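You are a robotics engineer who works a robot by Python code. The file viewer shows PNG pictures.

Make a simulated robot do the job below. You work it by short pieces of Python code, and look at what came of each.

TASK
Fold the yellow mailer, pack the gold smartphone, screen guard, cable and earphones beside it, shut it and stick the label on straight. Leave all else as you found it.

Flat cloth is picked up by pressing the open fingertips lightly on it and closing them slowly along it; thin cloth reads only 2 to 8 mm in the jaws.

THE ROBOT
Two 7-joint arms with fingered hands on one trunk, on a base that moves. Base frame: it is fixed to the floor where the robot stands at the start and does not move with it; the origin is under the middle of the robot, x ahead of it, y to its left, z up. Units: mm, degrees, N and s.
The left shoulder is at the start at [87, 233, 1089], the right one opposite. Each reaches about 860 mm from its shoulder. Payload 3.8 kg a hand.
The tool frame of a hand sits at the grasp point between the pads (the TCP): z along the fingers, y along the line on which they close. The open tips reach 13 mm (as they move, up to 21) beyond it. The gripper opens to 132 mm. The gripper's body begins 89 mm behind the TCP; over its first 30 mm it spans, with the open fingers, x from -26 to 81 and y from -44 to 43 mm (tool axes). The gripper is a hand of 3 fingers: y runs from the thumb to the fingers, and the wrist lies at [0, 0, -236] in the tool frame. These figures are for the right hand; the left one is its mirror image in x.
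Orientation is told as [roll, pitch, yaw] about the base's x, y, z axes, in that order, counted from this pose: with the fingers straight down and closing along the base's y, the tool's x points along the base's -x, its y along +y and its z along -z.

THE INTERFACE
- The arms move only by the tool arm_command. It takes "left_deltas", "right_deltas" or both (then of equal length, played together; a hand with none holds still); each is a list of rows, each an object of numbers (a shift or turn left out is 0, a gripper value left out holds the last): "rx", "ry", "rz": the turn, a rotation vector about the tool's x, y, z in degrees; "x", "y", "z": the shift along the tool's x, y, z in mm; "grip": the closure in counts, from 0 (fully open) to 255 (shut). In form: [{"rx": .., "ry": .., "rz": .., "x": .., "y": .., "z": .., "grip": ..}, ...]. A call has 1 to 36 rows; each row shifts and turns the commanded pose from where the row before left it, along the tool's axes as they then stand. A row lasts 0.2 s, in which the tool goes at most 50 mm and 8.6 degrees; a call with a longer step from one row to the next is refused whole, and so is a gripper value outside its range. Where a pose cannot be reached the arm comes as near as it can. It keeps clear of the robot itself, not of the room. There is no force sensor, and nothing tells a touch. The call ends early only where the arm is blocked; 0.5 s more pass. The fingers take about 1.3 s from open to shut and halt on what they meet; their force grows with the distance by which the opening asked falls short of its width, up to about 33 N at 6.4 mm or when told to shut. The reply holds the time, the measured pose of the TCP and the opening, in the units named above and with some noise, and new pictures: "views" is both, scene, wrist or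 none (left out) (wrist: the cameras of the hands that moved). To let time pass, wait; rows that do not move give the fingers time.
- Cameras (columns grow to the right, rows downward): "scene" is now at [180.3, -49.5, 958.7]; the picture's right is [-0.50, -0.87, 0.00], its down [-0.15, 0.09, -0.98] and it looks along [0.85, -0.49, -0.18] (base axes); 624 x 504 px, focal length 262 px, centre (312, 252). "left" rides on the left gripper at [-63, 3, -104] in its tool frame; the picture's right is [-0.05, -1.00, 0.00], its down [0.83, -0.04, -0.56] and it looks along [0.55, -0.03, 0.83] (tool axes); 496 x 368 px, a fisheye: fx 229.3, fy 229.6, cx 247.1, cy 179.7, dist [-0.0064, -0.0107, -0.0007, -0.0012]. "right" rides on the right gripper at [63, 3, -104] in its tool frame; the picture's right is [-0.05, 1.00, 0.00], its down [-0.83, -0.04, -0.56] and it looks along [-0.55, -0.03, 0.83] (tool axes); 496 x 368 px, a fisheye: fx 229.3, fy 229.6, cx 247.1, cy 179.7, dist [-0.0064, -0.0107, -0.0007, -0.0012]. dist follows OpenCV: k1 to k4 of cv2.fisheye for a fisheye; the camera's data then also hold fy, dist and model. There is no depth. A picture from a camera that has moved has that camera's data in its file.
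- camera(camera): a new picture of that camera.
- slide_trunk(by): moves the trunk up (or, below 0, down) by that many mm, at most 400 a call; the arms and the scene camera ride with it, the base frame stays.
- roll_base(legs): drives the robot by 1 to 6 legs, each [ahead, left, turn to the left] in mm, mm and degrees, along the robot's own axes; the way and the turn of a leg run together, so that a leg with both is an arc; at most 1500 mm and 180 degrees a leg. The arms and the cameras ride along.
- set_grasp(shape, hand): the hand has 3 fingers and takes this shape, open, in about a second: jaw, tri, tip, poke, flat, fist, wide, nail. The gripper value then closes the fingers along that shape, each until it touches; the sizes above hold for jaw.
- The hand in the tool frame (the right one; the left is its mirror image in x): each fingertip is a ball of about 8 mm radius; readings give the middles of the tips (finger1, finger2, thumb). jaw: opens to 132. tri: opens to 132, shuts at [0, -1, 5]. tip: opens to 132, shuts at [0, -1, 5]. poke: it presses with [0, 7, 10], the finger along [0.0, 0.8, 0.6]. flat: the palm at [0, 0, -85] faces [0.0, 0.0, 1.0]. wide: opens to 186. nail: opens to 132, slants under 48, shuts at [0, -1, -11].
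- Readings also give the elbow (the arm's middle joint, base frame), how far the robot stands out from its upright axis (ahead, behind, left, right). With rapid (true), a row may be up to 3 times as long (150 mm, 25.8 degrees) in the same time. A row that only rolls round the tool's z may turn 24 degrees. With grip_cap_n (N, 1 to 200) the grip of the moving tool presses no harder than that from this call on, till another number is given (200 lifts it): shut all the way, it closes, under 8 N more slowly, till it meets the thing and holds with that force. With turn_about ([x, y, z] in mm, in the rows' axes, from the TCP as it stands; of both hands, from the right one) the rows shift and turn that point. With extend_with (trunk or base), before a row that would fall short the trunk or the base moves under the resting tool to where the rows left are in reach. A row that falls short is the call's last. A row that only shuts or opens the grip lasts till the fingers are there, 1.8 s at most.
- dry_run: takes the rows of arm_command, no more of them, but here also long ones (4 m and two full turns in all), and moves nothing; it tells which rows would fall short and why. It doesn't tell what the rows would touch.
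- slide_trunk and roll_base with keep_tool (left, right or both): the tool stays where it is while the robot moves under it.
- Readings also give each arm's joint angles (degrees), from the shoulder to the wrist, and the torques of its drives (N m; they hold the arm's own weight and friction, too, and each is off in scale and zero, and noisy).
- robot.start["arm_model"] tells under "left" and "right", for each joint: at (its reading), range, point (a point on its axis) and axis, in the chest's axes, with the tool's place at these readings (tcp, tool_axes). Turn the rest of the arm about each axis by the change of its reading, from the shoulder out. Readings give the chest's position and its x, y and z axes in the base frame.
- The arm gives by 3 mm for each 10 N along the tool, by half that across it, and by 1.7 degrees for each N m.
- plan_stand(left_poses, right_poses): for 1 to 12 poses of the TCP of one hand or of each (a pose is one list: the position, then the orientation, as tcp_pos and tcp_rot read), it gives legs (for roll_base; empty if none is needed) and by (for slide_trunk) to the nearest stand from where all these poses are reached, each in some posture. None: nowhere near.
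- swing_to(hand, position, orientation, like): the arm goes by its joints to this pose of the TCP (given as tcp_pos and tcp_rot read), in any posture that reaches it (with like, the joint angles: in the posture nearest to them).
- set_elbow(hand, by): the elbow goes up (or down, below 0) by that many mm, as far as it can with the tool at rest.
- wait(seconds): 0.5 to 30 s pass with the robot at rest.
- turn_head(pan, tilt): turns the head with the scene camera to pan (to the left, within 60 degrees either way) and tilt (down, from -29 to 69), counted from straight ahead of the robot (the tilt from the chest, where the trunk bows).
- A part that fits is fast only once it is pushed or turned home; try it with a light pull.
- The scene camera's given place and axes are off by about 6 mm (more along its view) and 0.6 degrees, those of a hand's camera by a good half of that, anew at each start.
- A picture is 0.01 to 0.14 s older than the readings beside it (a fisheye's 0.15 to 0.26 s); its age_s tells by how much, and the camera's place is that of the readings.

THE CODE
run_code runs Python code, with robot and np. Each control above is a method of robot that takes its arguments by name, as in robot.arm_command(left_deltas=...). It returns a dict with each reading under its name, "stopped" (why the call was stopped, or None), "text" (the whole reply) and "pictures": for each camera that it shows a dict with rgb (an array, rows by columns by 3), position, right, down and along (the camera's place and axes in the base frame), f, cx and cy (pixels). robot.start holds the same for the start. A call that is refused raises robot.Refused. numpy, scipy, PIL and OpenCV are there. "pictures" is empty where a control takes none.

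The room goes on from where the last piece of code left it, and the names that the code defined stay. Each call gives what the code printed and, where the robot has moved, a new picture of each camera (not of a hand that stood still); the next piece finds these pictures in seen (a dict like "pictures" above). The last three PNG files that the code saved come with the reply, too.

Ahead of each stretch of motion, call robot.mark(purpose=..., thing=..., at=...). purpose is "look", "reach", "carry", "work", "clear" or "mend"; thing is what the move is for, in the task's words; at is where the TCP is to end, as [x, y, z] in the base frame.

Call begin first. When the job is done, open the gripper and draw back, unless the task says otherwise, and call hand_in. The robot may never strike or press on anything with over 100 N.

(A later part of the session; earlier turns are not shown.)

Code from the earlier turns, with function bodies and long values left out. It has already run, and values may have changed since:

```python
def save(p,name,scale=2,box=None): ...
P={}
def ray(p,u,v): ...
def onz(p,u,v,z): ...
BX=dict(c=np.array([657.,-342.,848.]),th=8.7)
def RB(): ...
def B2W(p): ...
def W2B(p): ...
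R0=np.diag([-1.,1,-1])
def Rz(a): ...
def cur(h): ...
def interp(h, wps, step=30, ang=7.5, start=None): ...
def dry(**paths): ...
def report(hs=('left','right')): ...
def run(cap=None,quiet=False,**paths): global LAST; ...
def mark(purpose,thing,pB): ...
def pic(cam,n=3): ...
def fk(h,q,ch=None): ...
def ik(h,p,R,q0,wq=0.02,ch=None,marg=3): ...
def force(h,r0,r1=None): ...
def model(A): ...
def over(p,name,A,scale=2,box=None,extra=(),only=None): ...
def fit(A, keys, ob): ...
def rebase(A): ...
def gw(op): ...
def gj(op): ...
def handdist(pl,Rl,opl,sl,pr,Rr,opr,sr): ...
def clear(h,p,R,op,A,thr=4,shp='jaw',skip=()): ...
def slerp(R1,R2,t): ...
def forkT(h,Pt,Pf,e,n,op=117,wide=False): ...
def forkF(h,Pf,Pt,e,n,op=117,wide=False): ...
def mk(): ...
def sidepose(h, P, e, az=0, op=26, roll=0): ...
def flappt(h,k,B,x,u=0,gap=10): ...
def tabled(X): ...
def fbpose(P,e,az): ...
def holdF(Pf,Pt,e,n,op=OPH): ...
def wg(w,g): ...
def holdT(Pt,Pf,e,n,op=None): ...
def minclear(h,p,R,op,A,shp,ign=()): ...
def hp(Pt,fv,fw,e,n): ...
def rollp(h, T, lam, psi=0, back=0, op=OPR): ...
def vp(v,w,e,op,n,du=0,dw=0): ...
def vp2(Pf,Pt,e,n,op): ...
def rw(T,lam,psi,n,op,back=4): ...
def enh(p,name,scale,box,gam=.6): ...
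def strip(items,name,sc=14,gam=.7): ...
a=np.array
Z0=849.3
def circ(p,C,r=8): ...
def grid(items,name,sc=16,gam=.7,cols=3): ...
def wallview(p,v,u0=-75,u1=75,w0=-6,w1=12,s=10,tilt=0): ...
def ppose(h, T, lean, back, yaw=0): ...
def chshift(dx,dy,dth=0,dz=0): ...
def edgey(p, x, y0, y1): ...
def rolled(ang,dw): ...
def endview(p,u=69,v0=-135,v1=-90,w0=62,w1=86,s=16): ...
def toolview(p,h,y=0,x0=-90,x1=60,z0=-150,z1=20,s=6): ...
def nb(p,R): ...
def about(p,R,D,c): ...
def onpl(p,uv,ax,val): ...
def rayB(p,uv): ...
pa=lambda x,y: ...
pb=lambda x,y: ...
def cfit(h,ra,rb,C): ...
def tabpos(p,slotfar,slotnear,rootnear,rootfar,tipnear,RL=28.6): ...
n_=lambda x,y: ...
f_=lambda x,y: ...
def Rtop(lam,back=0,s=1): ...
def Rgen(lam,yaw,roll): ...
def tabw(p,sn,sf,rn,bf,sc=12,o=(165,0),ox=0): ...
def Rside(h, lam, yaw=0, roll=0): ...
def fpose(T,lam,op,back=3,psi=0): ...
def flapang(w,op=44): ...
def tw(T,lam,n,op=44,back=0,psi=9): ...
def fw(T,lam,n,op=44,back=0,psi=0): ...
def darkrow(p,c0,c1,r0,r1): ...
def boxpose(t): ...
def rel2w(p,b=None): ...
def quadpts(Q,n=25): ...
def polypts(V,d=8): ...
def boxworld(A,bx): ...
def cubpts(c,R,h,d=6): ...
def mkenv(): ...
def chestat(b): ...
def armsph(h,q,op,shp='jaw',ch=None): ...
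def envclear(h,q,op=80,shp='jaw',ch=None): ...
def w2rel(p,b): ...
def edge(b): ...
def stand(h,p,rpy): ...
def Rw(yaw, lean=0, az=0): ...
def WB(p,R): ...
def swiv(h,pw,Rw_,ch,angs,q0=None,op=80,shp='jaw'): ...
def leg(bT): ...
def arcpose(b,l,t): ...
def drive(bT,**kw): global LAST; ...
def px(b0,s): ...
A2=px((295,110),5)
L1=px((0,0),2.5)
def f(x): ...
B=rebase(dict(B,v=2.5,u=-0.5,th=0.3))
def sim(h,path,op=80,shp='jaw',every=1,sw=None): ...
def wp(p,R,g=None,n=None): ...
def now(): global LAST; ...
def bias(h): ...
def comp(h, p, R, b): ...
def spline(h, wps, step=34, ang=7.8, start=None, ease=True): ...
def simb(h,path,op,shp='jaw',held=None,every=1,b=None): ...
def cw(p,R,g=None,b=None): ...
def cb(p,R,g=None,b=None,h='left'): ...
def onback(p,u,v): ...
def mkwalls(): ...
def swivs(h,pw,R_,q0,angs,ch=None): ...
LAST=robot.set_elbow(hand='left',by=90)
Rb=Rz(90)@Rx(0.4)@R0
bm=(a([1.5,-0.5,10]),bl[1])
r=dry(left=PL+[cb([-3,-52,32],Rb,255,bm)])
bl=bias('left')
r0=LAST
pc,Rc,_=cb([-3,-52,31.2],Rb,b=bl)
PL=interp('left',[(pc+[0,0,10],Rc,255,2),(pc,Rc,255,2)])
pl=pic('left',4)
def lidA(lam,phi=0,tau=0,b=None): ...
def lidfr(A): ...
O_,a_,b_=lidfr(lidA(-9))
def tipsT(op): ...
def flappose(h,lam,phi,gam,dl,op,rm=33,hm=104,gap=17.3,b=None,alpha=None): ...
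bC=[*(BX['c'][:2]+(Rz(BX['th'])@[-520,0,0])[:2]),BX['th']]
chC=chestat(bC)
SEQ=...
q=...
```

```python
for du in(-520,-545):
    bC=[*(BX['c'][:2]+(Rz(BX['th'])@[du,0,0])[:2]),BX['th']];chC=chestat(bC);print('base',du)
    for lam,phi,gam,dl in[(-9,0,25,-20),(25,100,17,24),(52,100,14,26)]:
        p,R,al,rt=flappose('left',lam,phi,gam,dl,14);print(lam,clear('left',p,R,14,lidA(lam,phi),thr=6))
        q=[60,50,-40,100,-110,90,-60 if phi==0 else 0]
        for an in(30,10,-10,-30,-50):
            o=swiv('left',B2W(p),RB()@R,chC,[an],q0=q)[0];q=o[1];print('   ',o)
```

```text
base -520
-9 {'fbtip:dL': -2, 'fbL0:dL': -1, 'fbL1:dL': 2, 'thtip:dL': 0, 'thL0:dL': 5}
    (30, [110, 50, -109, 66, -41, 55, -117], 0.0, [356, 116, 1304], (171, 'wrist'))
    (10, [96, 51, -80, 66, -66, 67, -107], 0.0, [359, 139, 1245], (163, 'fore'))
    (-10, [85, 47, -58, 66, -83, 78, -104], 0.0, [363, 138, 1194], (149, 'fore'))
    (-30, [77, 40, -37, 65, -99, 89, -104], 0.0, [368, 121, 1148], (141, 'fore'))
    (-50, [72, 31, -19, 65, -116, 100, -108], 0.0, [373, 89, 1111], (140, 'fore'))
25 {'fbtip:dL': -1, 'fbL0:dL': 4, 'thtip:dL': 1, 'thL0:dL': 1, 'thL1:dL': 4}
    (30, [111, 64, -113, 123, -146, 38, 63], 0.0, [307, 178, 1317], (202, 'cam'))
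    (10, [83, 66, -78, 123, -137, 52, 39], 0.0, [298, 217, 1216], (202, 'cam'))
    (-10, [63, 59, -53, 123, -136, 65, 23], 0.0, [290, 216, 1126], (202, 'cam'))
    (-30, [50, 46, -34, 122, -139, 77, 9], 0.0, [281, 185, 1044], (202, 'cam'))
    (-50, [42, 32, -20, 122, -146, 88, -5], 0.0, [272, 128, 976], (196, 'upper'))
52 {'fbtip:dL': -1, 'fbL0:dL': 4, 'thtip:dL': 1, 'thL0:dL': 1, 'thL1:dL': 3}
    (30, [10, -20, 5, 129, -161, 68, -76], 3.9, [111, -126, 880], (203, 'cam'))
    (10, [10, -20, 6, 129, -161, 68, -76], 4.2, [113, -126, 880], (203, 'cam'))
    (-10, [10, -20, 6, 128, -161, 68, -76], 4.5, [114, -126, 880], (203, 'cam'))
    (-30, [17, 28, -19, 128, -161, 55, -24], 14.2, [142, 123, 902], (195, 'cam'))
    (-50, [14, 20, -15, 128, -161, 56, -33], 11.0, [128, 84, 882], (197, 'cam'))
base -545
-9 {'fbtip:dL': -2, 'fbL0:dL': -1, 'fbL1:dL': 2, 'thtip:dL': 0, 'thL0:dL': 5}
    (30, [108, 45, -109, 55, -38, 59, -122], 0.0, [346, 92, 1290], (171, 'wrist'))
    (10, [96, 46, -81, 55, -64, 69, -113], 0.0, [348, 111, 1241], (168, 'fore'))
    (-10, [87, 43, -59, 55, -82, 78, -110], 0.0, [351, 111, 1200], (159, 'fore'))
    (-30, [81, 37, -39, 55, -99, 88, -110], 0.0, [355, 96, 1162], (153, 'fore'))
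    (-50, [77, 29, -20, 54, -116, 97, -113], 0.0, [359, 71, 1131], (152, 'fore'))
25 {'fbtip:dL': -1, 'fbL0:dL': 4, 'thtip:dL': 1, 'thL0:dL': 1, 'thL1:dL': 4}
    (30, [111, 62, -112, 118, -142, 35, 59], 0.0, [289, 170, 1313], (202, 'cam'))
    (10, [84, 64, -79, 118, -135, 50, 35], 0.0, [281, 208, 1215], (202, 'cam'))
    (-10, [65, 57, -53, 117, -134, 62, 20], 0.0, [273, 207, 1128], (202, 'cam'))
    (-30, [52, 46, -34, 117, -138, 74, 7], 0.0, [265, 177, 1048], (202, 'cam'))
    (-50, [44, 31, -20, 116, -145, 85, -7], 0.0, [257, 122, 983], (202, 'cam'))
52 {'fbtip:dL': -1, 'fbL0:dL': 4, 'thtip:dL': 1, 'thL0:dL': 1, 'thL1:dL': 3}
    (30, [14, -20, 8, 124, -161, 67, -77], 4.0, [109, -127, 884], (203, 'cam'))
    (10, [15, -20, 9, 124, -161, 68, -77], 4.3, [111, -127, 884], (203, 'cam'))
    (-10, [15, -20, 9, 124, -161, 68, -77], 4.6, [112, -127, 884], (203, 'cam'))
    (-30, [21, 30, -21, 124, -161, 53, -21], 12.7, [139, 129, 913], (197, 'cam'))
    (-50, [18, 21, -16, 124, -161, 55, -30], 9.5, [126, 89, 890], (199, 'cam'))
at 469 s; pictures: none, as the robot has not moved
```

```python
for du in(-530,-560):
  bC=[*(BX['c'][:2]+(Rz(BX['th'])@[du,0,0])[:2]),BX['th']];chC=chestat(bC)
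  for lam,gam,dl in[(45,14,28),(45,12,38),(52,12,36),(52,8,45)]:
    p,R,al,rt=flappose('left',lam,100,gam,dl,14);print(du,lam,gam,dl,rt,{k:v for k,v in clear('left',p,R,14,lidA(lam,100),thr=5).items() if 'tip' not in k})
    for s0 in([50,46,-34,122,-139,60,9],[80,66,-78,123,-140,40,39]):
        q,e=ik('left',p,R,s0,ch=chC,wq=0.005);print('     ',q.round().astype(int),round(e,1),fk('left',q,chC)[2][3].round())
```

```text
-530 45 14 28 [[22, 112, -9], [44, 96, 9], [23, 96, 19]] {'fbL0:dL': 4, 'thL0:dL': 0, 'thL1:dL': 3}
      [  26   34  -24  127 -161   61  -11] 0.0 [-389.  402.   83.]
      [  26   34  -24  127 -161   61  -11] 0.0 [-389.  403.   84.]
-530 45 12 38 [[23, 114, -9], [43, 94, 9], [20, 93, 17]] {'thL0:dL': -1, 'thL1:dL': 2}
      [  33   54  -37  124 -152   39   -3] 0.0 [-369.  479.  168.]
      [  42   62  -48  124 -161   34   13] 0.0 [-351.  495.  215.]
-530 52 12 36 [[23, 113, -9], [43, 95, 9], [21, 93, 17]] {'thL0:dL': -1, 'thL1:dL': 2}
      [  24   46  -31  124 -161   38  -10] 0.0 [-405.  454.  116.]
      [  24   46  -31  124 -161   38  -10] 0.0 [-405.  454.  116.]
-530 52 8 45 [[24, 115, -9], [42, 93, 9], [18, 92, 14]] {'thL0:dL': -2, 'thL1:dL': 2}
      [  33   59  -42  119 -153   20  -10] 0.0 [-379.  495.  185.]
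      [  36   61  -47  119 -161   18    0] 0.0 [-372.  500.  200.]
-560 45 14 28 [[22, 112, -9], [44, 96, 9], [23, 96, 19]] {'fbL0:dL': 4, 'thL0:dL': 0, 'thL1:dL': 3}
      [  35   45  -34  122 -161   54    2] 0.0 [-379.  439.  139.]
      [  35   45  -34  122 -161   54    2] 0.0 [-378.  439.  139.]
-560 45 12 38 [[23, 114, -9], [43, 94, 9], [20, 93, 17]] {'thL0:dL': -1, 'thL1:dL': 2}
      [  38   53  -38  118 -149   36   -5] 0.0 [-381.  472.  176.]
      [  49   62  -54  118 -161   30   17] 0.0 [-359.  489.  235.]
-560 52 12 36 [[23, 113, -9], [43, 95, 9], [21, 93, 17]] {'thL0:dL': -1, 'thL1:dL': 2}
      [  30   48  -35  119 -161   34   -6] 0.0 [-407.  458.  136.]
      [  30   48  -35  119 -161   34   -6] 0.0 [-407.  458.  136.]
-560 52 8 45 [[24, 115, -9], [42, 93, 9], [18, 92, 14]] {'thL0:dL': -2, 'thL1:dL': 2}
      [  39   59  -46  113 -150   17  -11] 0.0 [-387.  489.  196.]
      [  42   61  -52  113 -161   15    3] 0.0 [-379.  493.  214.]
at 469 s; pictures: none, as the robot has not moved
```

```python
bl=(bias('left')[0]-a([0,0,1.5]),bias('left')[1]);pc,Rc=cur('left')
P1=[(pc+[0,0,2],Rc,gw(72))]*3
P2=spline('left',[(pc+[-2,0,50],Rc,gw(72)),cb([-14,-35,150],Rz(86)@R0,gw(34),bl),cw([555,-150,1115],Rw(8,10,-50),gw(34),bl)],step=38,start=P1[-1])
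PL=P1+P2
simb('left',PL,70,'wide',b=bl,every=2);r=dry(left=PL)
if 'every row is in reach' in r['text']:
    mark('clear','earphones',PL[-1][0])
    run(left=PL,cap=200)
    pl=pic('left',4);P['g8l']=pl;save(pl,'l.png',2.5)
    bC=[*(BX['c'][:2]+(Rz(BX['th'])@[-540,0,0])[:2]),BX['th']]
    l=leg(bC);b0=LAST['robot x, y, heading'];print(bC,l)
    for t in np.linspace(0,1,6):
        b=arcpose(b0,l,t);ch=chestat(b);print(np.round(b),round(edge(b)),envclear('left',LAST['left_joint angles'],34,ch=ch),envclear('right',LAST['right_joint angles'],73,ch=ch))
```

```text
0 [ 600 -271  883] [ 86  27 -73  39 -92  83  88] 0.0 el [ 532   18 1157] {'card': (125, 'upper'), 'disp': (189, 'upper'), 'box': (2, 'fcL1'), 'wall': (314, 'upper')} 
2 [ 600 -271  883] [ 86  27 -73  39 -92  83  88] 0.0 el [ 532   18 1157] {'card': (125, 'upper'), 'disp': (189, 'upper'), 'box': (2, 'fcL1'), 'wall': (314, 'upper')} 
4 [ 597 -270  944] [ 90  31 -72  44 -91  88  90] 0.0 el [ 543   24 1189] {'card': (129, 'upper'), 'disp': (217, 'upper'), 'box': (21, 'thL2'), 'wall': (314, 'upper')} 
6 [ 586 -249 1010] [ 94  38 -71  57 -89  94  89] 0.0 el [ 565   49 1223] {'card': (126, 'upper'), 'disp': (246, 'upper'), 'box': (42, 'thL2'), 'wall': (315, 'upper')} 
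8 [ 577 -229 1047] [ 96  44 -69  67 -88  97  78] 0.0 el [ 580   70 1243] {'card': (124, 'upper'), 'disp': (260, 'fctip'), 'box': (61, 'thL1'), 'wall': (315, 'upper')} 
10 [ 569 -209 1077] [ 97  48 -68  76 -87  99  66] 0.0 el [ 591   91 1258] {'card': (125, 'upper'), 'disp': (249, 'fctip'), 'box': (81, 'thL1'), 'wall': (315, 'upper')} 
12 [ 562 -188 1099] [ 98  53 -66  84 -87 100  54] 0.0 el [ 601  113 1268] {'card': (124, 'upper'), 'disp': (240, 'fctip'), 'box': (102, 'thL1'), 'wall': (310, 'upper')} 
14 [ 557 -167 1112] [ 98  58 -64  91 -86  99  40] 0.0 el [ 611  137 1273] {'card': (122, 'upper'), 'disp': (230, 'fctip'), 'box': (121, 'thtip'), 'wall': (298, 'upper')} 
16 [ 555 -150 1115] [ 97  61 -62  97 -85  99  30] 0.0 el [ 618  157 1273] {'card': (119, 'upper'), 'disp': (221, 'fctip'), 'box': (122, 'fctip'), 'wall': (288, 'upper')} 
every row is in reach
left fingertips at the last pose, as now bent (base frame): [[563.0, -112.0, 1098.0], [540.0, -116.0, 1096.0], [561.0, -185.0, 1108.0]]
left at [-38.4  74.2 262.5] err [-1.3  0.8 12.9] rot [-0.9 -0.2 -0.6] w 33.6 q [ 96  62 -62  98 -85  98  30] 
   tips [[-27.0, 98.7, 255.1], [-51.3, 97.6, 251.7], [-36.1, 48.1, 262.7]]
[np.float64(61.01246111454441), np.float64(-266.16252337423407), np.float64(5.03955923973339)] [127.85543495758564, -406.7452575471108, 59.43955923973339]
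[112. 138. -54.] 300 {'card': (118, 'upper'), 'disp': (230, 'fctip'), 'box': (121, 'fctip'), 'wall': (286, 'upper')} {'card': (612, 'upper'), 'disp': (669, 'upper'), 'box': (516, 'thtip'), 'wall': (546, 'upper')}
[ 68.  65. -43.] 353 {'card': (132, 'upper'), 'disp': (214, 'fctip'), 'box': (119, 'thtip'), 'wall': (338, 'upper')} {'card': (656, 'upper'), 'disp': (693, 'upper'), 'box': (467, 'thtip'), 'wall': (656, 'upper')}
[ 41. -15. -31.] 391 {'card': (156, 'upper'), 'disp': (202, 'fctip'), 'box': (109, 'thL1'), 'wall': (369, 'cam')} {'card': (696, 'upper'), 'disp': (710, 'fbtip'), 'box': (417, 'thtip'), 'wall': (763, 'upper')}
[  30. -100.  -19.] 413 {'card': (196, 'upper'), 'disp': (194, 'fctip'), 'box': (107, 'thL1'), 'wall': (379, 'cam')} {'card': (730, 'upper'), 'disp': (702, 'thtip'), 'box': (368, 'thtip'), 'wall': (775, 'thL1')}
[  37. -185.   -7.] 417 {'card': (207, 'cam'), 'disp': (192, 'fctip'), 'box': (116, 'thL1'), 'wall': (384, 'upper')} {'card': (759, 'upper'), 'disp': (683, 'thtip'), 'box': (323, 'thtip'), 'wall': (676, 'thL1')}
[  61. -266.    5.] 404 {'card': (198, 'cam'), 'disp': (195, 'thtip'), 'box': (133, 'thtip'), 'wall': (399, 'upper')} {'card': (779, 'upper'), 'disp': (652, 'thtip'), 'box': (288, 'thtip'), 'wall': (572, 'thL1')}
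at 473 s; pictures: scene, left, l.png
```

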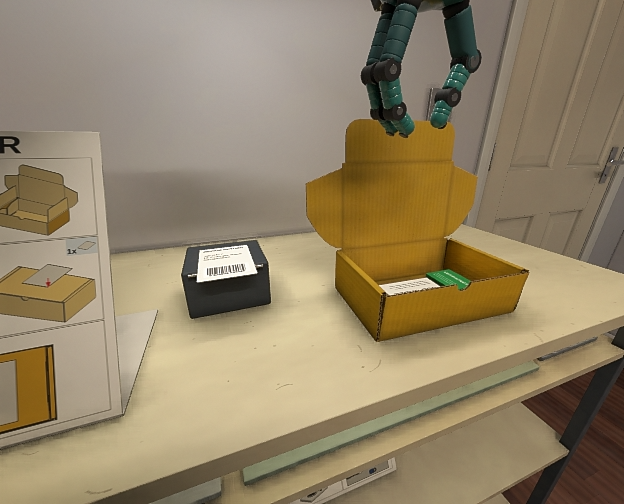

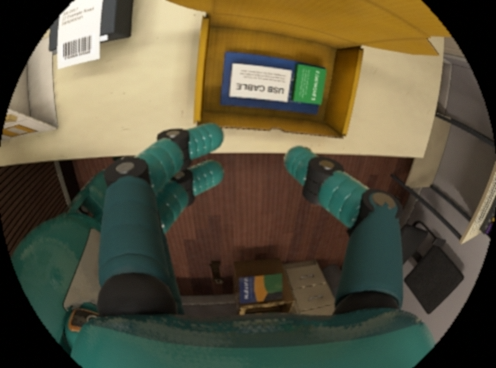

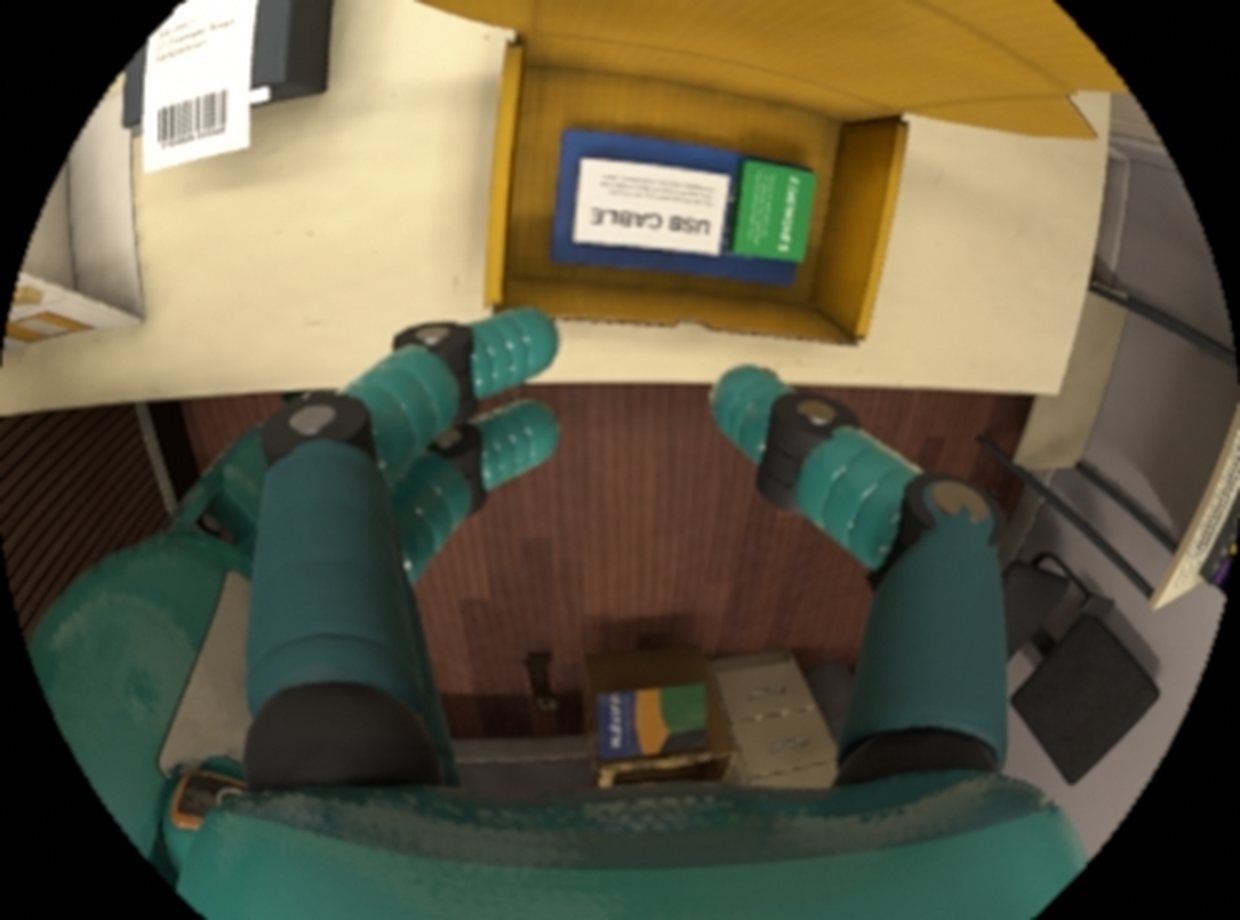

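```python
P['lab_s']=pic('scene',8);P['lab_l']=pic('left',8)
robot.mark(purpose='reach',thing='lid of the yellow mailer',at=[532,-35,1112])
drive(bC)
LAST=robot.turn_head(pan=0,tilt=18)
ps=pic('scene',6);P['h0s']=ps;over(ps,'s.png',B,2);report()
```

```text
None [61.2, -269.7, 5.3] edge 404
left at [-50.5 186.6 262.3] err [-0.3  1.4 -0.7] rot [0.  0.1 0. ] w 33.6 q [ 96  62 -62  98 -85  98  30] 
   tips [[-65.9, 208.8, 254.9], [-77.2, 187.3, 251.5], [-26.9, 175.3, 262.5]]
right at [-204.9 -390.   168.8] err [ 0.6 -2.5 -0.7] rot [-0.  -0.1 -0.2] w 72.3 q [ 14 117 -30 105 -20  62 -10] 
   tips [[-248.7, -387.8, 156.6], [-246.1, -370.8, 171.2], [-159.9, -394.2, 165.6]]
at 479 s; pictures: scene, right, left, s.png
```

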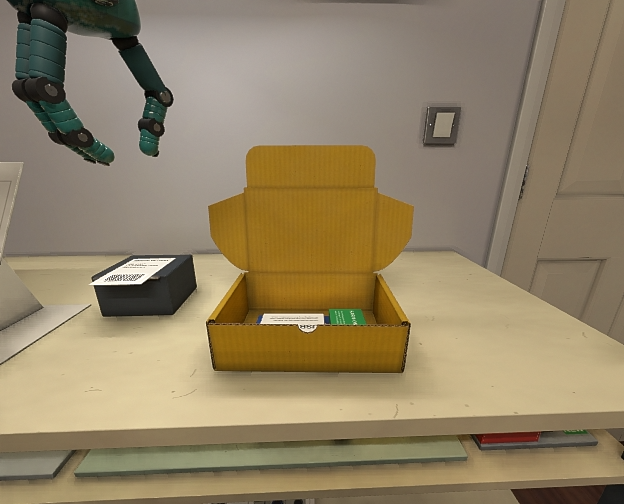

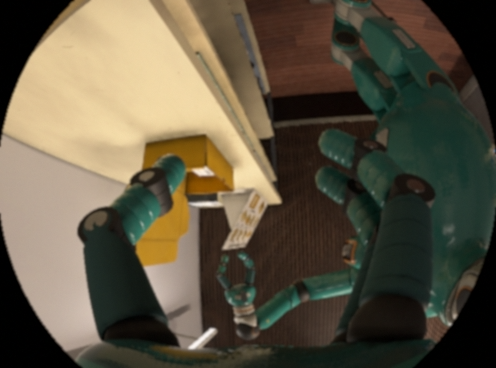

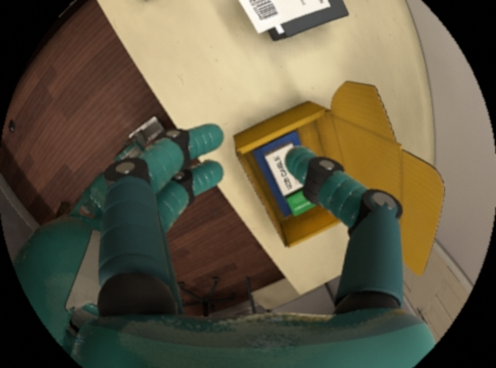

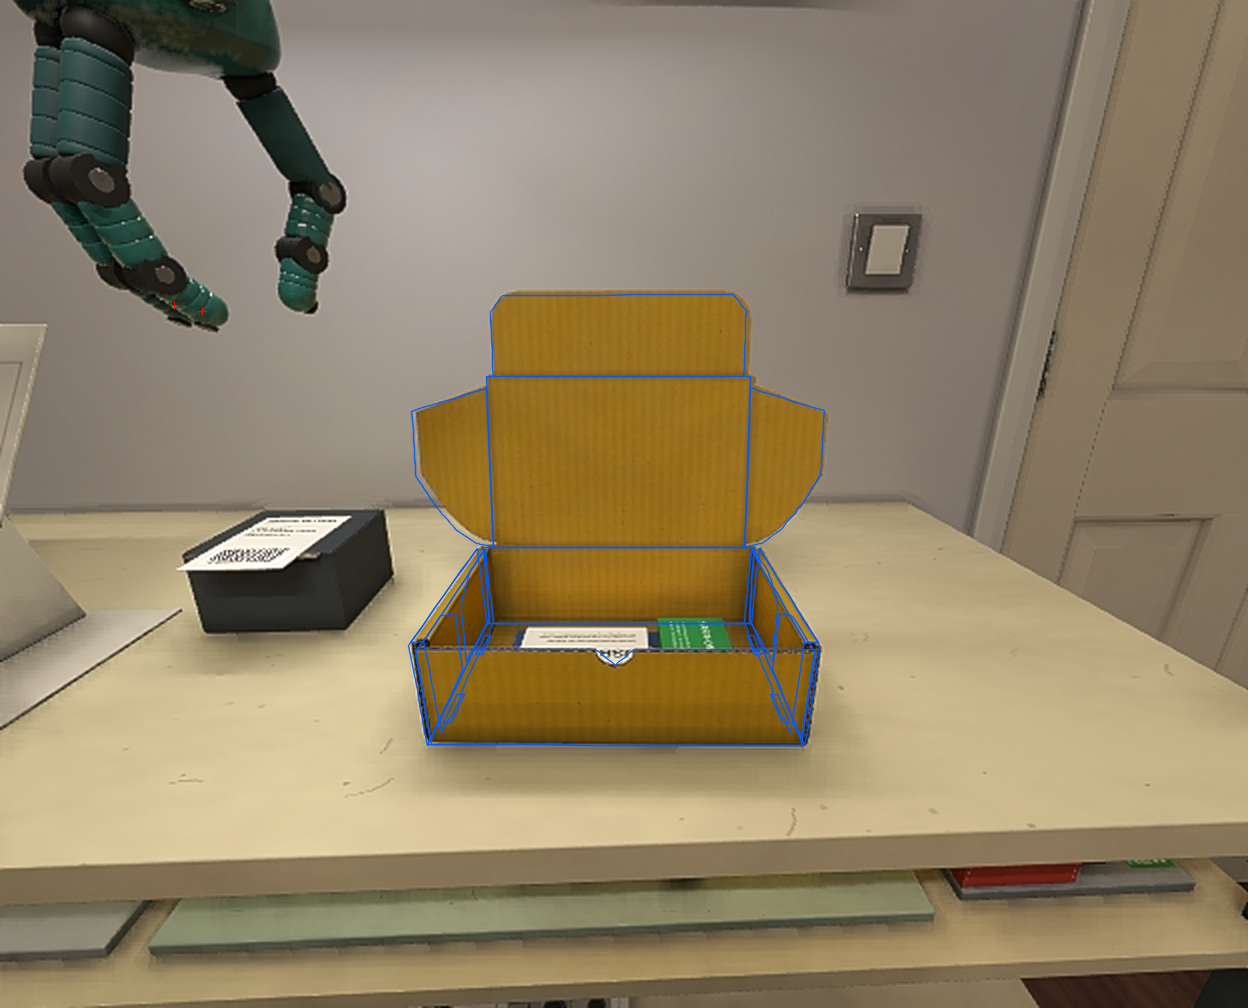

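```python
pl=pic('left',6);P['h0l']=pl;pl2=P['lab_s']
enh(ps,'a.png',5,(195,135,430,385),0.9);enh(pl,'b.png',5,(225,65,460,290),0.9);enh(pl2,'c.png',5,(295,110,540,350),0.9)
```

```text
at 479 s; pictures: a.png, b.png, c.png
```

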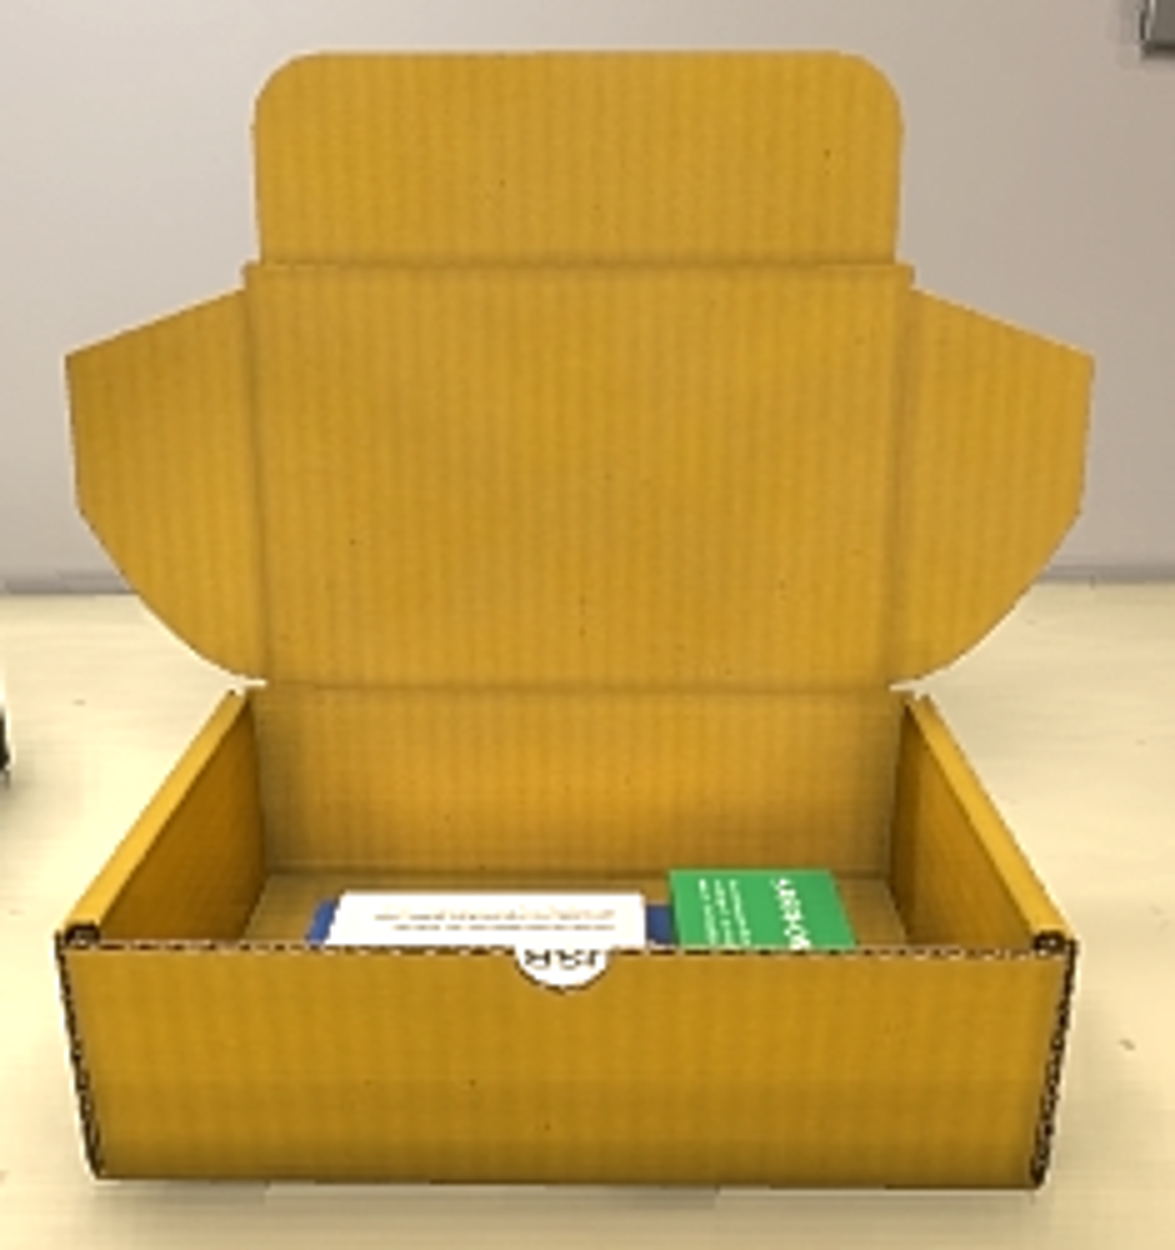

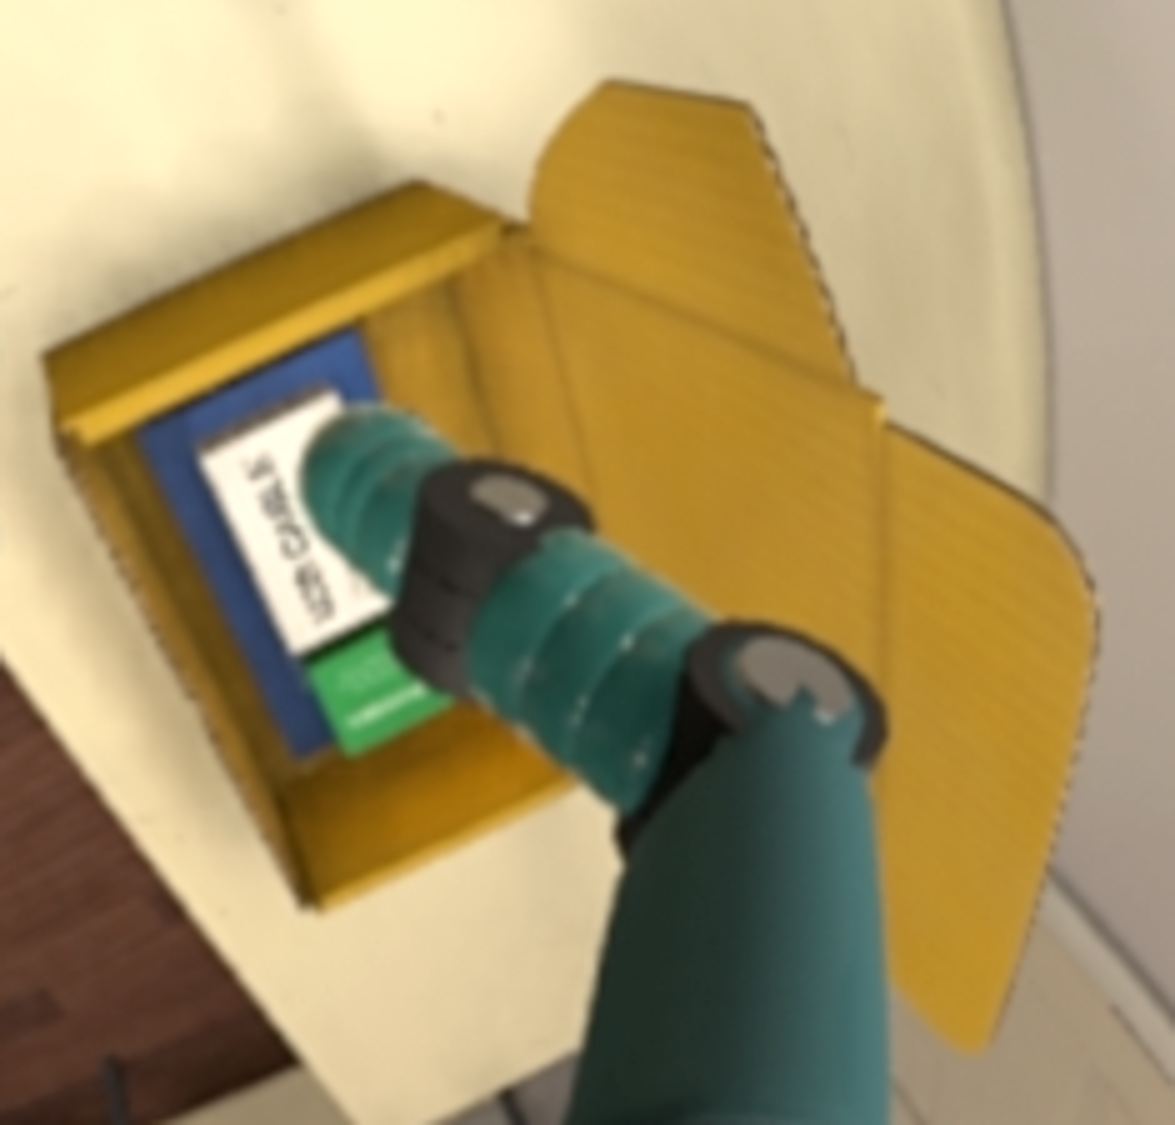

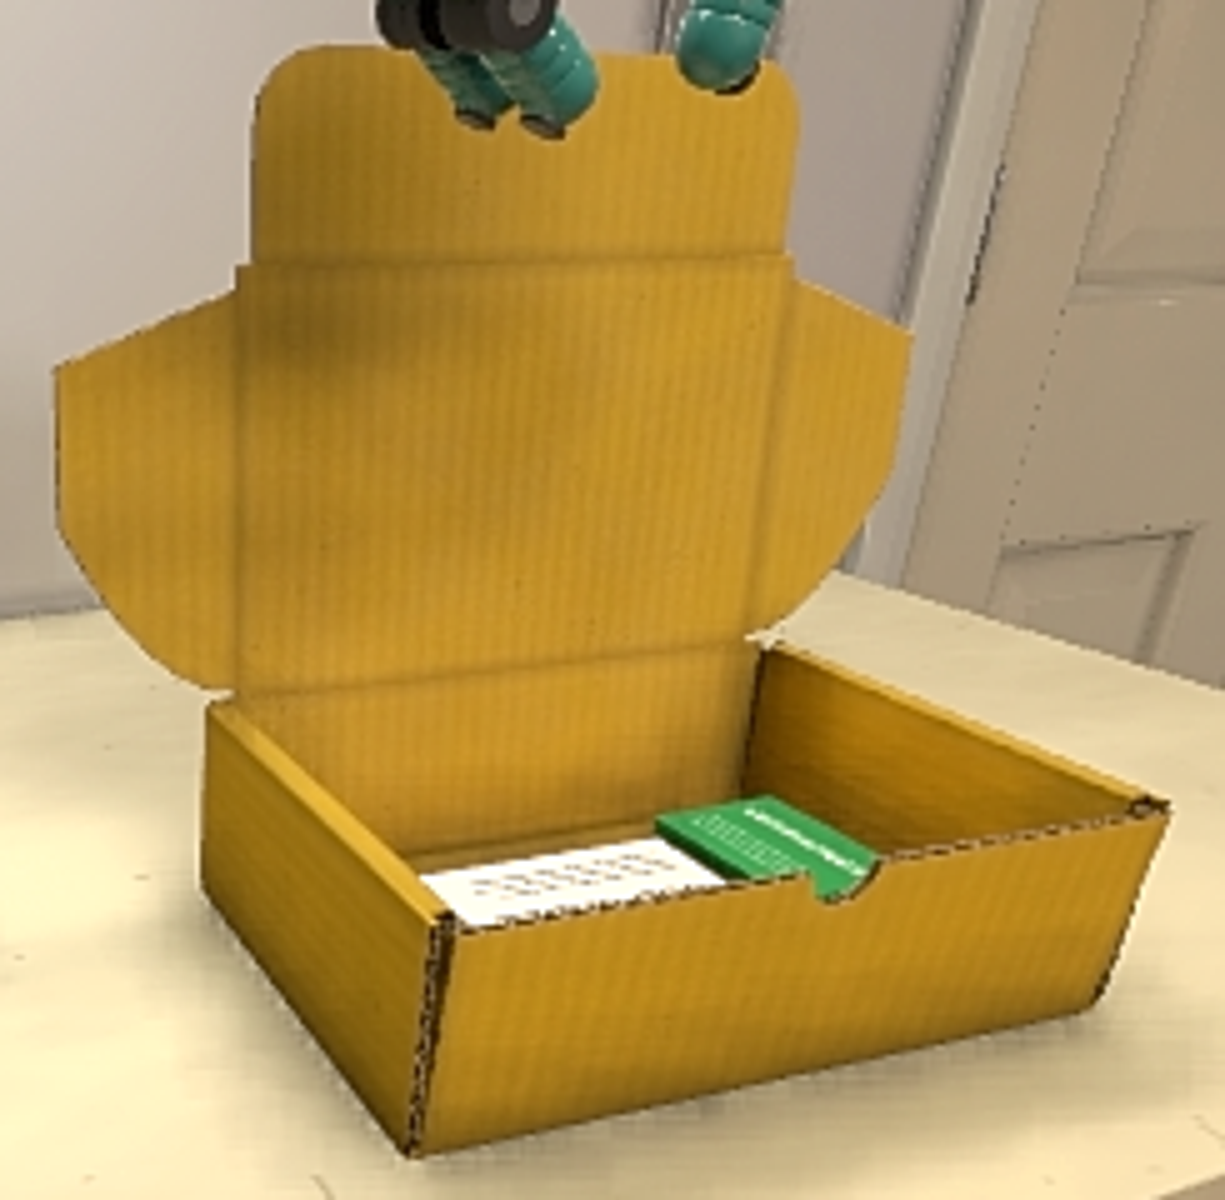

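```python
A3=px((195,135),5);L3=px((225,65),5)
obs=[(ps,'f',(0,113.3),A3(1035,1187)),(ps,'f',(0,-113.3),A3(100,1178)),(ps,'f',(69.7,113.3),A3(1070,950)),(ps,'f',(69.7,-113.3),A3(65,943)),
(ps,'lid',(140,105.5),A3(243,264)),(ps,'lid',(140,-105.5),A3(913,266)),(ps,'dL',(60,-113),A3(66,356)),(ps,'dR',(60,113),A3(1094,358)),(ps,'dL',(60,-61),A3(79,507)),(ps,'dR',(60,61),A3(1081,511)),
(pl,'dL',(60,-113),L3(750,102)),(pl,'dL',(60,-61),L3(608,80)),(pl,'lid',(140,105.5),L3(883,397)),(pl,'oL',(0,-72),L3(420,180)),(pl,'oL',(0,72),L3(44,354)),
(pl2,'lid',(140,105.5),A2(236,266)),(pl2,'lid',(140,-105.5),A2(794,255)),(pl2,'dL',(60,-113),A2(55,368)),(pl2,'dR',(60,113),A2(911,332)),(pl2,'f',(0,-113.3),A2(417,1155))]
A=fit(dict(B),['u','v','th','b','lid','f','dL','dR'],obs)
O,aa,bb=lidfr(A)
def onlid(p,uv,A):
    O,aa,bb=lidfr(A);o,d=ray(p,*uv);o=W2B(o);d=RB().T@d;X=o+d*((O-o)@bb)/(d@bb)-O;return np.round([X@aa,X@np.cross(bb,aa)],1)
print('creases',[onlid(ps,A3(*u),A) for u in[(252,330),(263,650),(901,330),(891,650),(243,264),(913,266),(66,356),(1094,358),(580,52)]])
print('wall inner top',[onpl(ps,A3(*u),2,72).round(1) for u in[(248,695),(100,928),(905,697),(1033,935)]])
```

```text
{'u': 2.0, 'v': -0.7, 'th': -0.8, 'b': 78.5, 'lid': 8.6, 'f': 86.1, 'dL': 0.5, 'dR': 1.6} res [-1.9 -0.1  1.3 -0.4 -1.4  0.4 -0.2 -0.   0.5  0.4 -0.4 -0.1  0.1 -0.9  0.3 -1.   0.7  0.4 -0.2  0.4 -0.   1.5  0.1  0.4 -0.8  0.9 -1.7  2.3 -0.8  2.6 -0.9
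  0.4 -1.5  0.4 -1.3 -0.8 -0.  -0.1 -0.8 -0.4]
creases [array([119.9, 104.8]), array([ 11.7, 108.2]), array([ 120. , -103.6]), array([  12.8, -106.8]), array([140.5, 106.2]), array([ 139.9, -106.2]), array([111.5, 166. ]), array([ 111.2, -165.8]), array([203.2,  -1.2])]
wall inner top [array([ 73.4, 108.2,  72. ]), array([-67.2, 107.4,  72. ]), array([  71.6, -110.9,   72. ]), array([ -69.9, -108. ,   72. ])]
at 479 s; pictures: none, as the robot has not moved
```

```python
A=fit(dict(B,b=83.5),['u','v','th','lid','f'],obs);B=rebase(A);B.update(dL=1,dR=1);BOX=dict(c=BX['c'].copy(),th=BX['th']);mkenv()
LAM0=B['b']+B['lid']-90;print(LAM0,BX,lidfr(B))
def gof(h,op): return gw(op) if LAST[h+'_shape']=='wide' else gj(op)
PA={}
for h in('left','right'):
    s=1 if h=='left' else -1
    p1,R1,_,_=flappose(h,LAM0,0,25,-18,34,rm=36,hm=148,alpha=8)
    p2,R2,_,rt=flappose(h,LAM0,0,25,-18,34,rm=34,hm=106,alpha=8);print(rt)
    pm=p1+a([-55,s*25,45])
    PA[h]=spline(h,[(pm,slerp(cur(h)[1],R1,0.8),gof(h,34)),(p1,R1,gof(h,34))],step=36)
    print(h,len(PA[h]));simb(h,PA[h],34,every=2)
    print(clear(h,p1,R1,34,B,thr=12),clear(h,p2,R2,34,B,thr=12))
dry(**PA)
```

```text
{'u': 2.4, 'v': -0.6, 'th': -1.1, 'lid': 0.8, 'f': 85.9} res [-2.2  0.1  1.2 -1.  -1.7  0.6 -0.3 -0.3  1.   0.  -0.3 -0.4 -0.1 -1.2  0.4 -1.4 -0.1  0.5  0.4  0.3 -0.6  2.5 -2.2  1.9  0.6  0.7 -1.2  2.3 -0.4  2.2 -1.1
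 -0.  -1.6  0.2 -0.8 -1.2 -0.3 -0.4 -1.5 -0.9]
-5.738571548452029 {'c': array([ 601.3, -219.1,  849.3]), 'th': np.float64(3.9171396559630915)} (array([79.4,  0. , 71.3]), array([0.1, 0. , 1. ]), array([-1. ,  0. ,  0.1]))
[[28, 102, -24], [51, 105, 22], [29, 116, 26]]
left 18
0 [ 532  -37 1112] [ 96  62 -62  99 -86  97  27] 0.0 el [ 300  178 1272] {'card': (203, 'cam'), 'disp': (196, 'fctip'), 'box': (132, 'thL1'), 'wall': (402, 'upper')} 
2 [ 537  -38 1114] [ 94  64 -61 102 -88  94  11] 0.0 el [ 293  187 1270] {'card': (196, 'fcL1'), 'disp': (192, 'fctip'), 'box': (132, 'thL1'), 'wall': (393, 'upper')} 
4 [ 546  -38 1115] [ 93  65 -60 102 -89  91  -6] 0.0 el [ 288  193 1266] {'card': (185, 'fcL1'), 'disp': (187, 'fctip'), 'box': (130, 'thL1'), 'wall': (386, 'upper')} 
6 [ 559  -39 1115] [ 91  65 -58 101 -89  87 -24] 0.0 el [ 286  197 1260] {'card': (175, 'fcL2'), 'disp': (184, 'fctip'), 'box': (126, 'thL0'), 'wall': (378, 'cam')} 
8 [ 576  -41 1116] [ 90  65 -57  98 -89  84 -43] 0.0 el [ 287  197 1254] {'card': (168, 'fcL2'), 'disp': (178, 'fbtip'), 'box': (114, 'fctip'), 'wall': (362, 'cam')} 
10 [ 595  -43 1116] [ 89  63 -56  93 -87  82 -64] 0.0 el [ 293  193 1247] {'card': (162, 'fbL2'), 'disp': (176, 'fbtip'), 'box': (97, 'fctip'), 'wall': (348, 'cam')} 
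12 [ 616  -45 1116] [ 88  60 -55  85 -85  82 -85] 0.0 el [ 304  182 1240] {'card': (165, 'fbL2'), 'disp': (176, 'fbtip'), 'box': (84, 'fctip'), 'wall': (328, 'fcL1')} 
14 [ 640  -50 1111] [  88   56  -54   76  -83   82 -108] 0.0 el [ 320  164 1232] {'card': (180, 'fbL2'), 'disp': (174, 'fbtip'), 'box': (64, 'fctip'), 'wall': (297, 'fcL2')} 
16 [ 675  -65 1080] [  89   47  -55   60  -83   82 -132] 0.0 el [ 347  125 1218] {'card': (176, 'block'), 'disp': (155, 'fbtip'), 'box': (32, 'fbtip'), 'wall': (259, 'fcL2')} 
17 [ 684  -68 1071] [  89   44  -55   55  -82   83 -139] 0.0 el [ 354  111 1215] {'card': (177, 'block'), 'disp': (151, 'fbtip'), 'box': (22, 'thtip'), 'wall': (250, 'fcL2')} 
{} {}
[[28, 102, -24], [29, 116, 26], [51, 105, 22]]
right 23
0 [ 436 -616 1026] [ 16 114 -28 104 -24  63  -9] 0.0 el [ 148 -804 1307] {'card': (780, 'fbtip'), 'disp': (654, 'thtip'), 'box': (292, 'thtip'), 'wall': (575, 'thL2')} 
2 [ 462 -579 1054] [ 30 102 -24 103 -40  73  -3] 0.0 el [ 175 -816 1250] {'card': (743, 'thtip'), 'disp': (613, 'thtip'), 'box': (263, 'thtip'), 'wall': (538, 'thL2')} 
4 [ 488 -546 1076] [ 44  90 -26 101 -51  82  -5] 0.0 el [ 222 -807 1212] {'card': (705, 'thtip'), 'disp': (577, 'thtip'), 'box': (240, 'thL1'), 'wall': (509, 'thL2')} 
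6 [ 513 -515 1092] [ 55  81 -28  97 -58  88 -13] 0.0 el [ 269 -784 1195] {'card': (669, 'thtip'), 'disp': (545, 'thtip'), 'box': (210, 'thL1'), 'wall': (480, 'cam')} 
8 [ 538 -486 1103] [ 64  73 -31  93 -64  93 -24] 0.0 el [ 310 -756 1188] {'card': (637, 'thL1'), 'disp': (516, 'thtip'), 'box': (184, 'thtip'), 'wall': (433, 'cam')} 
10 [ 564 -460 1110] [ 70  67 -33  88 -70  96 -37] 0.0 el [ 342 -725 1189] {'card': (607, 'thL1'), 'disp': (490, 'thtip'), 'box': (161, 'thtip'), 'wall': (396, 'cam')} 
12 [ 589 -436 1114] [ 75  61 -36  83 -75  98 -52] 0.0 el [ 367 -696 1192] {'card': (582, 'thL1'), 'disp': (467, 'thtip'), 'box': (132, 'fctip'), 'wall': (367, 'cam')} 
14 [ 614 -415 1116] [ 79  56 -38  77 -79  98 -68] 0.0 el [ 385 -668 1197] {'card': (562, 'thL1'), 'disp': (447, 'thtip'), 'box': (102, 'fctip'), 'wall': (344, 'cam')} 
16 [ 638 -396 1116] [ 82  52 -40  72 -84  97 -85] 0.0 el [ 398 -643 1203] {'card': (547, 'thL1'), 'disp': (431, 'thtip'), 'box': (80, 'fctip'), 'wall': (328, 'cam')} 
18 [ 663 -380 1113] [  85   48  -41   67  -87   95 -102] 0.0 el [ 408 -621 1207] {'card': (537, 'thL1'), 'disp': (417, 'thtip'), 'box': (64, 'fctip'), 'wall': (316, 'fcL2')} 
20 [ 687 -366 1092] [  85   45  -43   63  -90   91 -120] 0.0 el [ 413 -605 1199] {'card': (531, 'thL1'), 'disp': (400, 'thtip'), 'box': (40, 'fbtip'), 'wall': (288, 'fcL2')} 
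22 [ 705 -358 1071] [  84   43  -44   59  -92   87 -134] 0.0 el [ 417 -595 1190] {'card': (527, 'cam'), 'disp': (388, 'thtip'), 'box': (21, 'thtip'), 'wall': (270, 'fcL2')} 
{} {}
every row is in reach
left fingertips at the last pose, as now bent (base frame): [[714.0, -73.0, 1078.0], [708.0, -53.0, 1067.0], [662.0, -78.0, 1069.0]]
right fingertips at the last pose, as now bent (base frame): [[751.0, -353.0, 1083.0], [748.0, -374.0, 1072.0], [662.0, -348.0, 1070.0]]
at 479 s; pictures: scene
```

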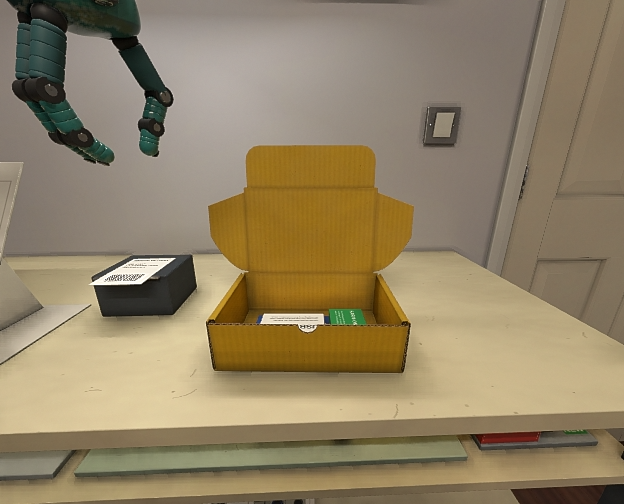

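```python
PA={}
for h in('left','right'):
    s=1 if h=='left' else -1
    p1,R1,_,_=flappose(h,LAM0,0,25,-18,40,rm=38,hm=150,alpha=20)
    p2,R2,_,rt=flappose(h,LAM0,0,25,-18,40,rm=33,hm=106,alpha=20);print(rt,clear(h,p2,R2,40,B,thr=12))
    pm=p1+a([-50,s*18,35])
    PA[h]=spline(h,[(pm,slerp(cur(h)[1],R1,0.8),gof(h,40)),(p1,R1,gof(h,40)),(p2,R2,gof(h,40))],step=36)
    print(h,len(PA[h]),[(i,clear(h,p_,R_,40,B,thr=10)) for i,(p_,R_,g_) in enumerate(PA[h]) if clear(h,p_,R_,40,B,thr=10)])
r=dry(**PA)
if 'every row is in reach' in r['text']:
    mark('reach','lid flaps of the yellow mailer',PA['left'][-1][0])
    run(cap=200,**PA)
    ps=pic('scene',5);P['h1s']=ps;over(ps,'s.png',B,3,(130,40,500,400))
    pl=pic('left',4);pr=pic('right',4);P['h1l']=pl;P['h1r']=pr;over(pl,'l.png',B,2,only=('dL','lid','tuck','oL'));over(pr,'r.png',B,2,only=('dR','lid','tuck','oR'))
```

```text
[[21, 104, -26], [54, 102, 22], [35, 114, 29]] {}
left 18 []
[[21, 104, -26], [35, 114, 29], [54, 102, 22]] {}
right 23 []
every row is in reach
left fingertips at the last pose, as now bent (base frame): [[710.0, -71.0, 1034.0], [700.0, -53.0, 1022.0], [660.0, -86.0, 1029.0]]
right fingertips at the last pose, as now bent (base frame): [[747.0, -358.0, 1037.0], [739.0, -378.0, 1026.0], [660.0, -337.0, 1032.0]]
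left at [ 90.7 141.5 183.6] err [1.5 1.1 2.9] rot [-0.1 -0.2  0. ] w 39.0 q [  85   44  -55   58  -84   79 -126] 
   tips [[122.1, 141.7, 184.8], [113.1, 160.7, 173.0], [65.6, 127.9, 180.2]]
right at [  90.2 -140.3  186.8] err [0.9 0.1 6.1] rot [ 0.2 -0.3  0.2] w 40.0 q [  80   42  -43   63  -94   84 -121] 
   tips [[121.4, -140.4, 187.4], [111.5, -159.5, 177.6], [64.9, -126.4, 183.6]]
at 485 s; pictures: scene, right, left, s.png, l.png, r.png
```

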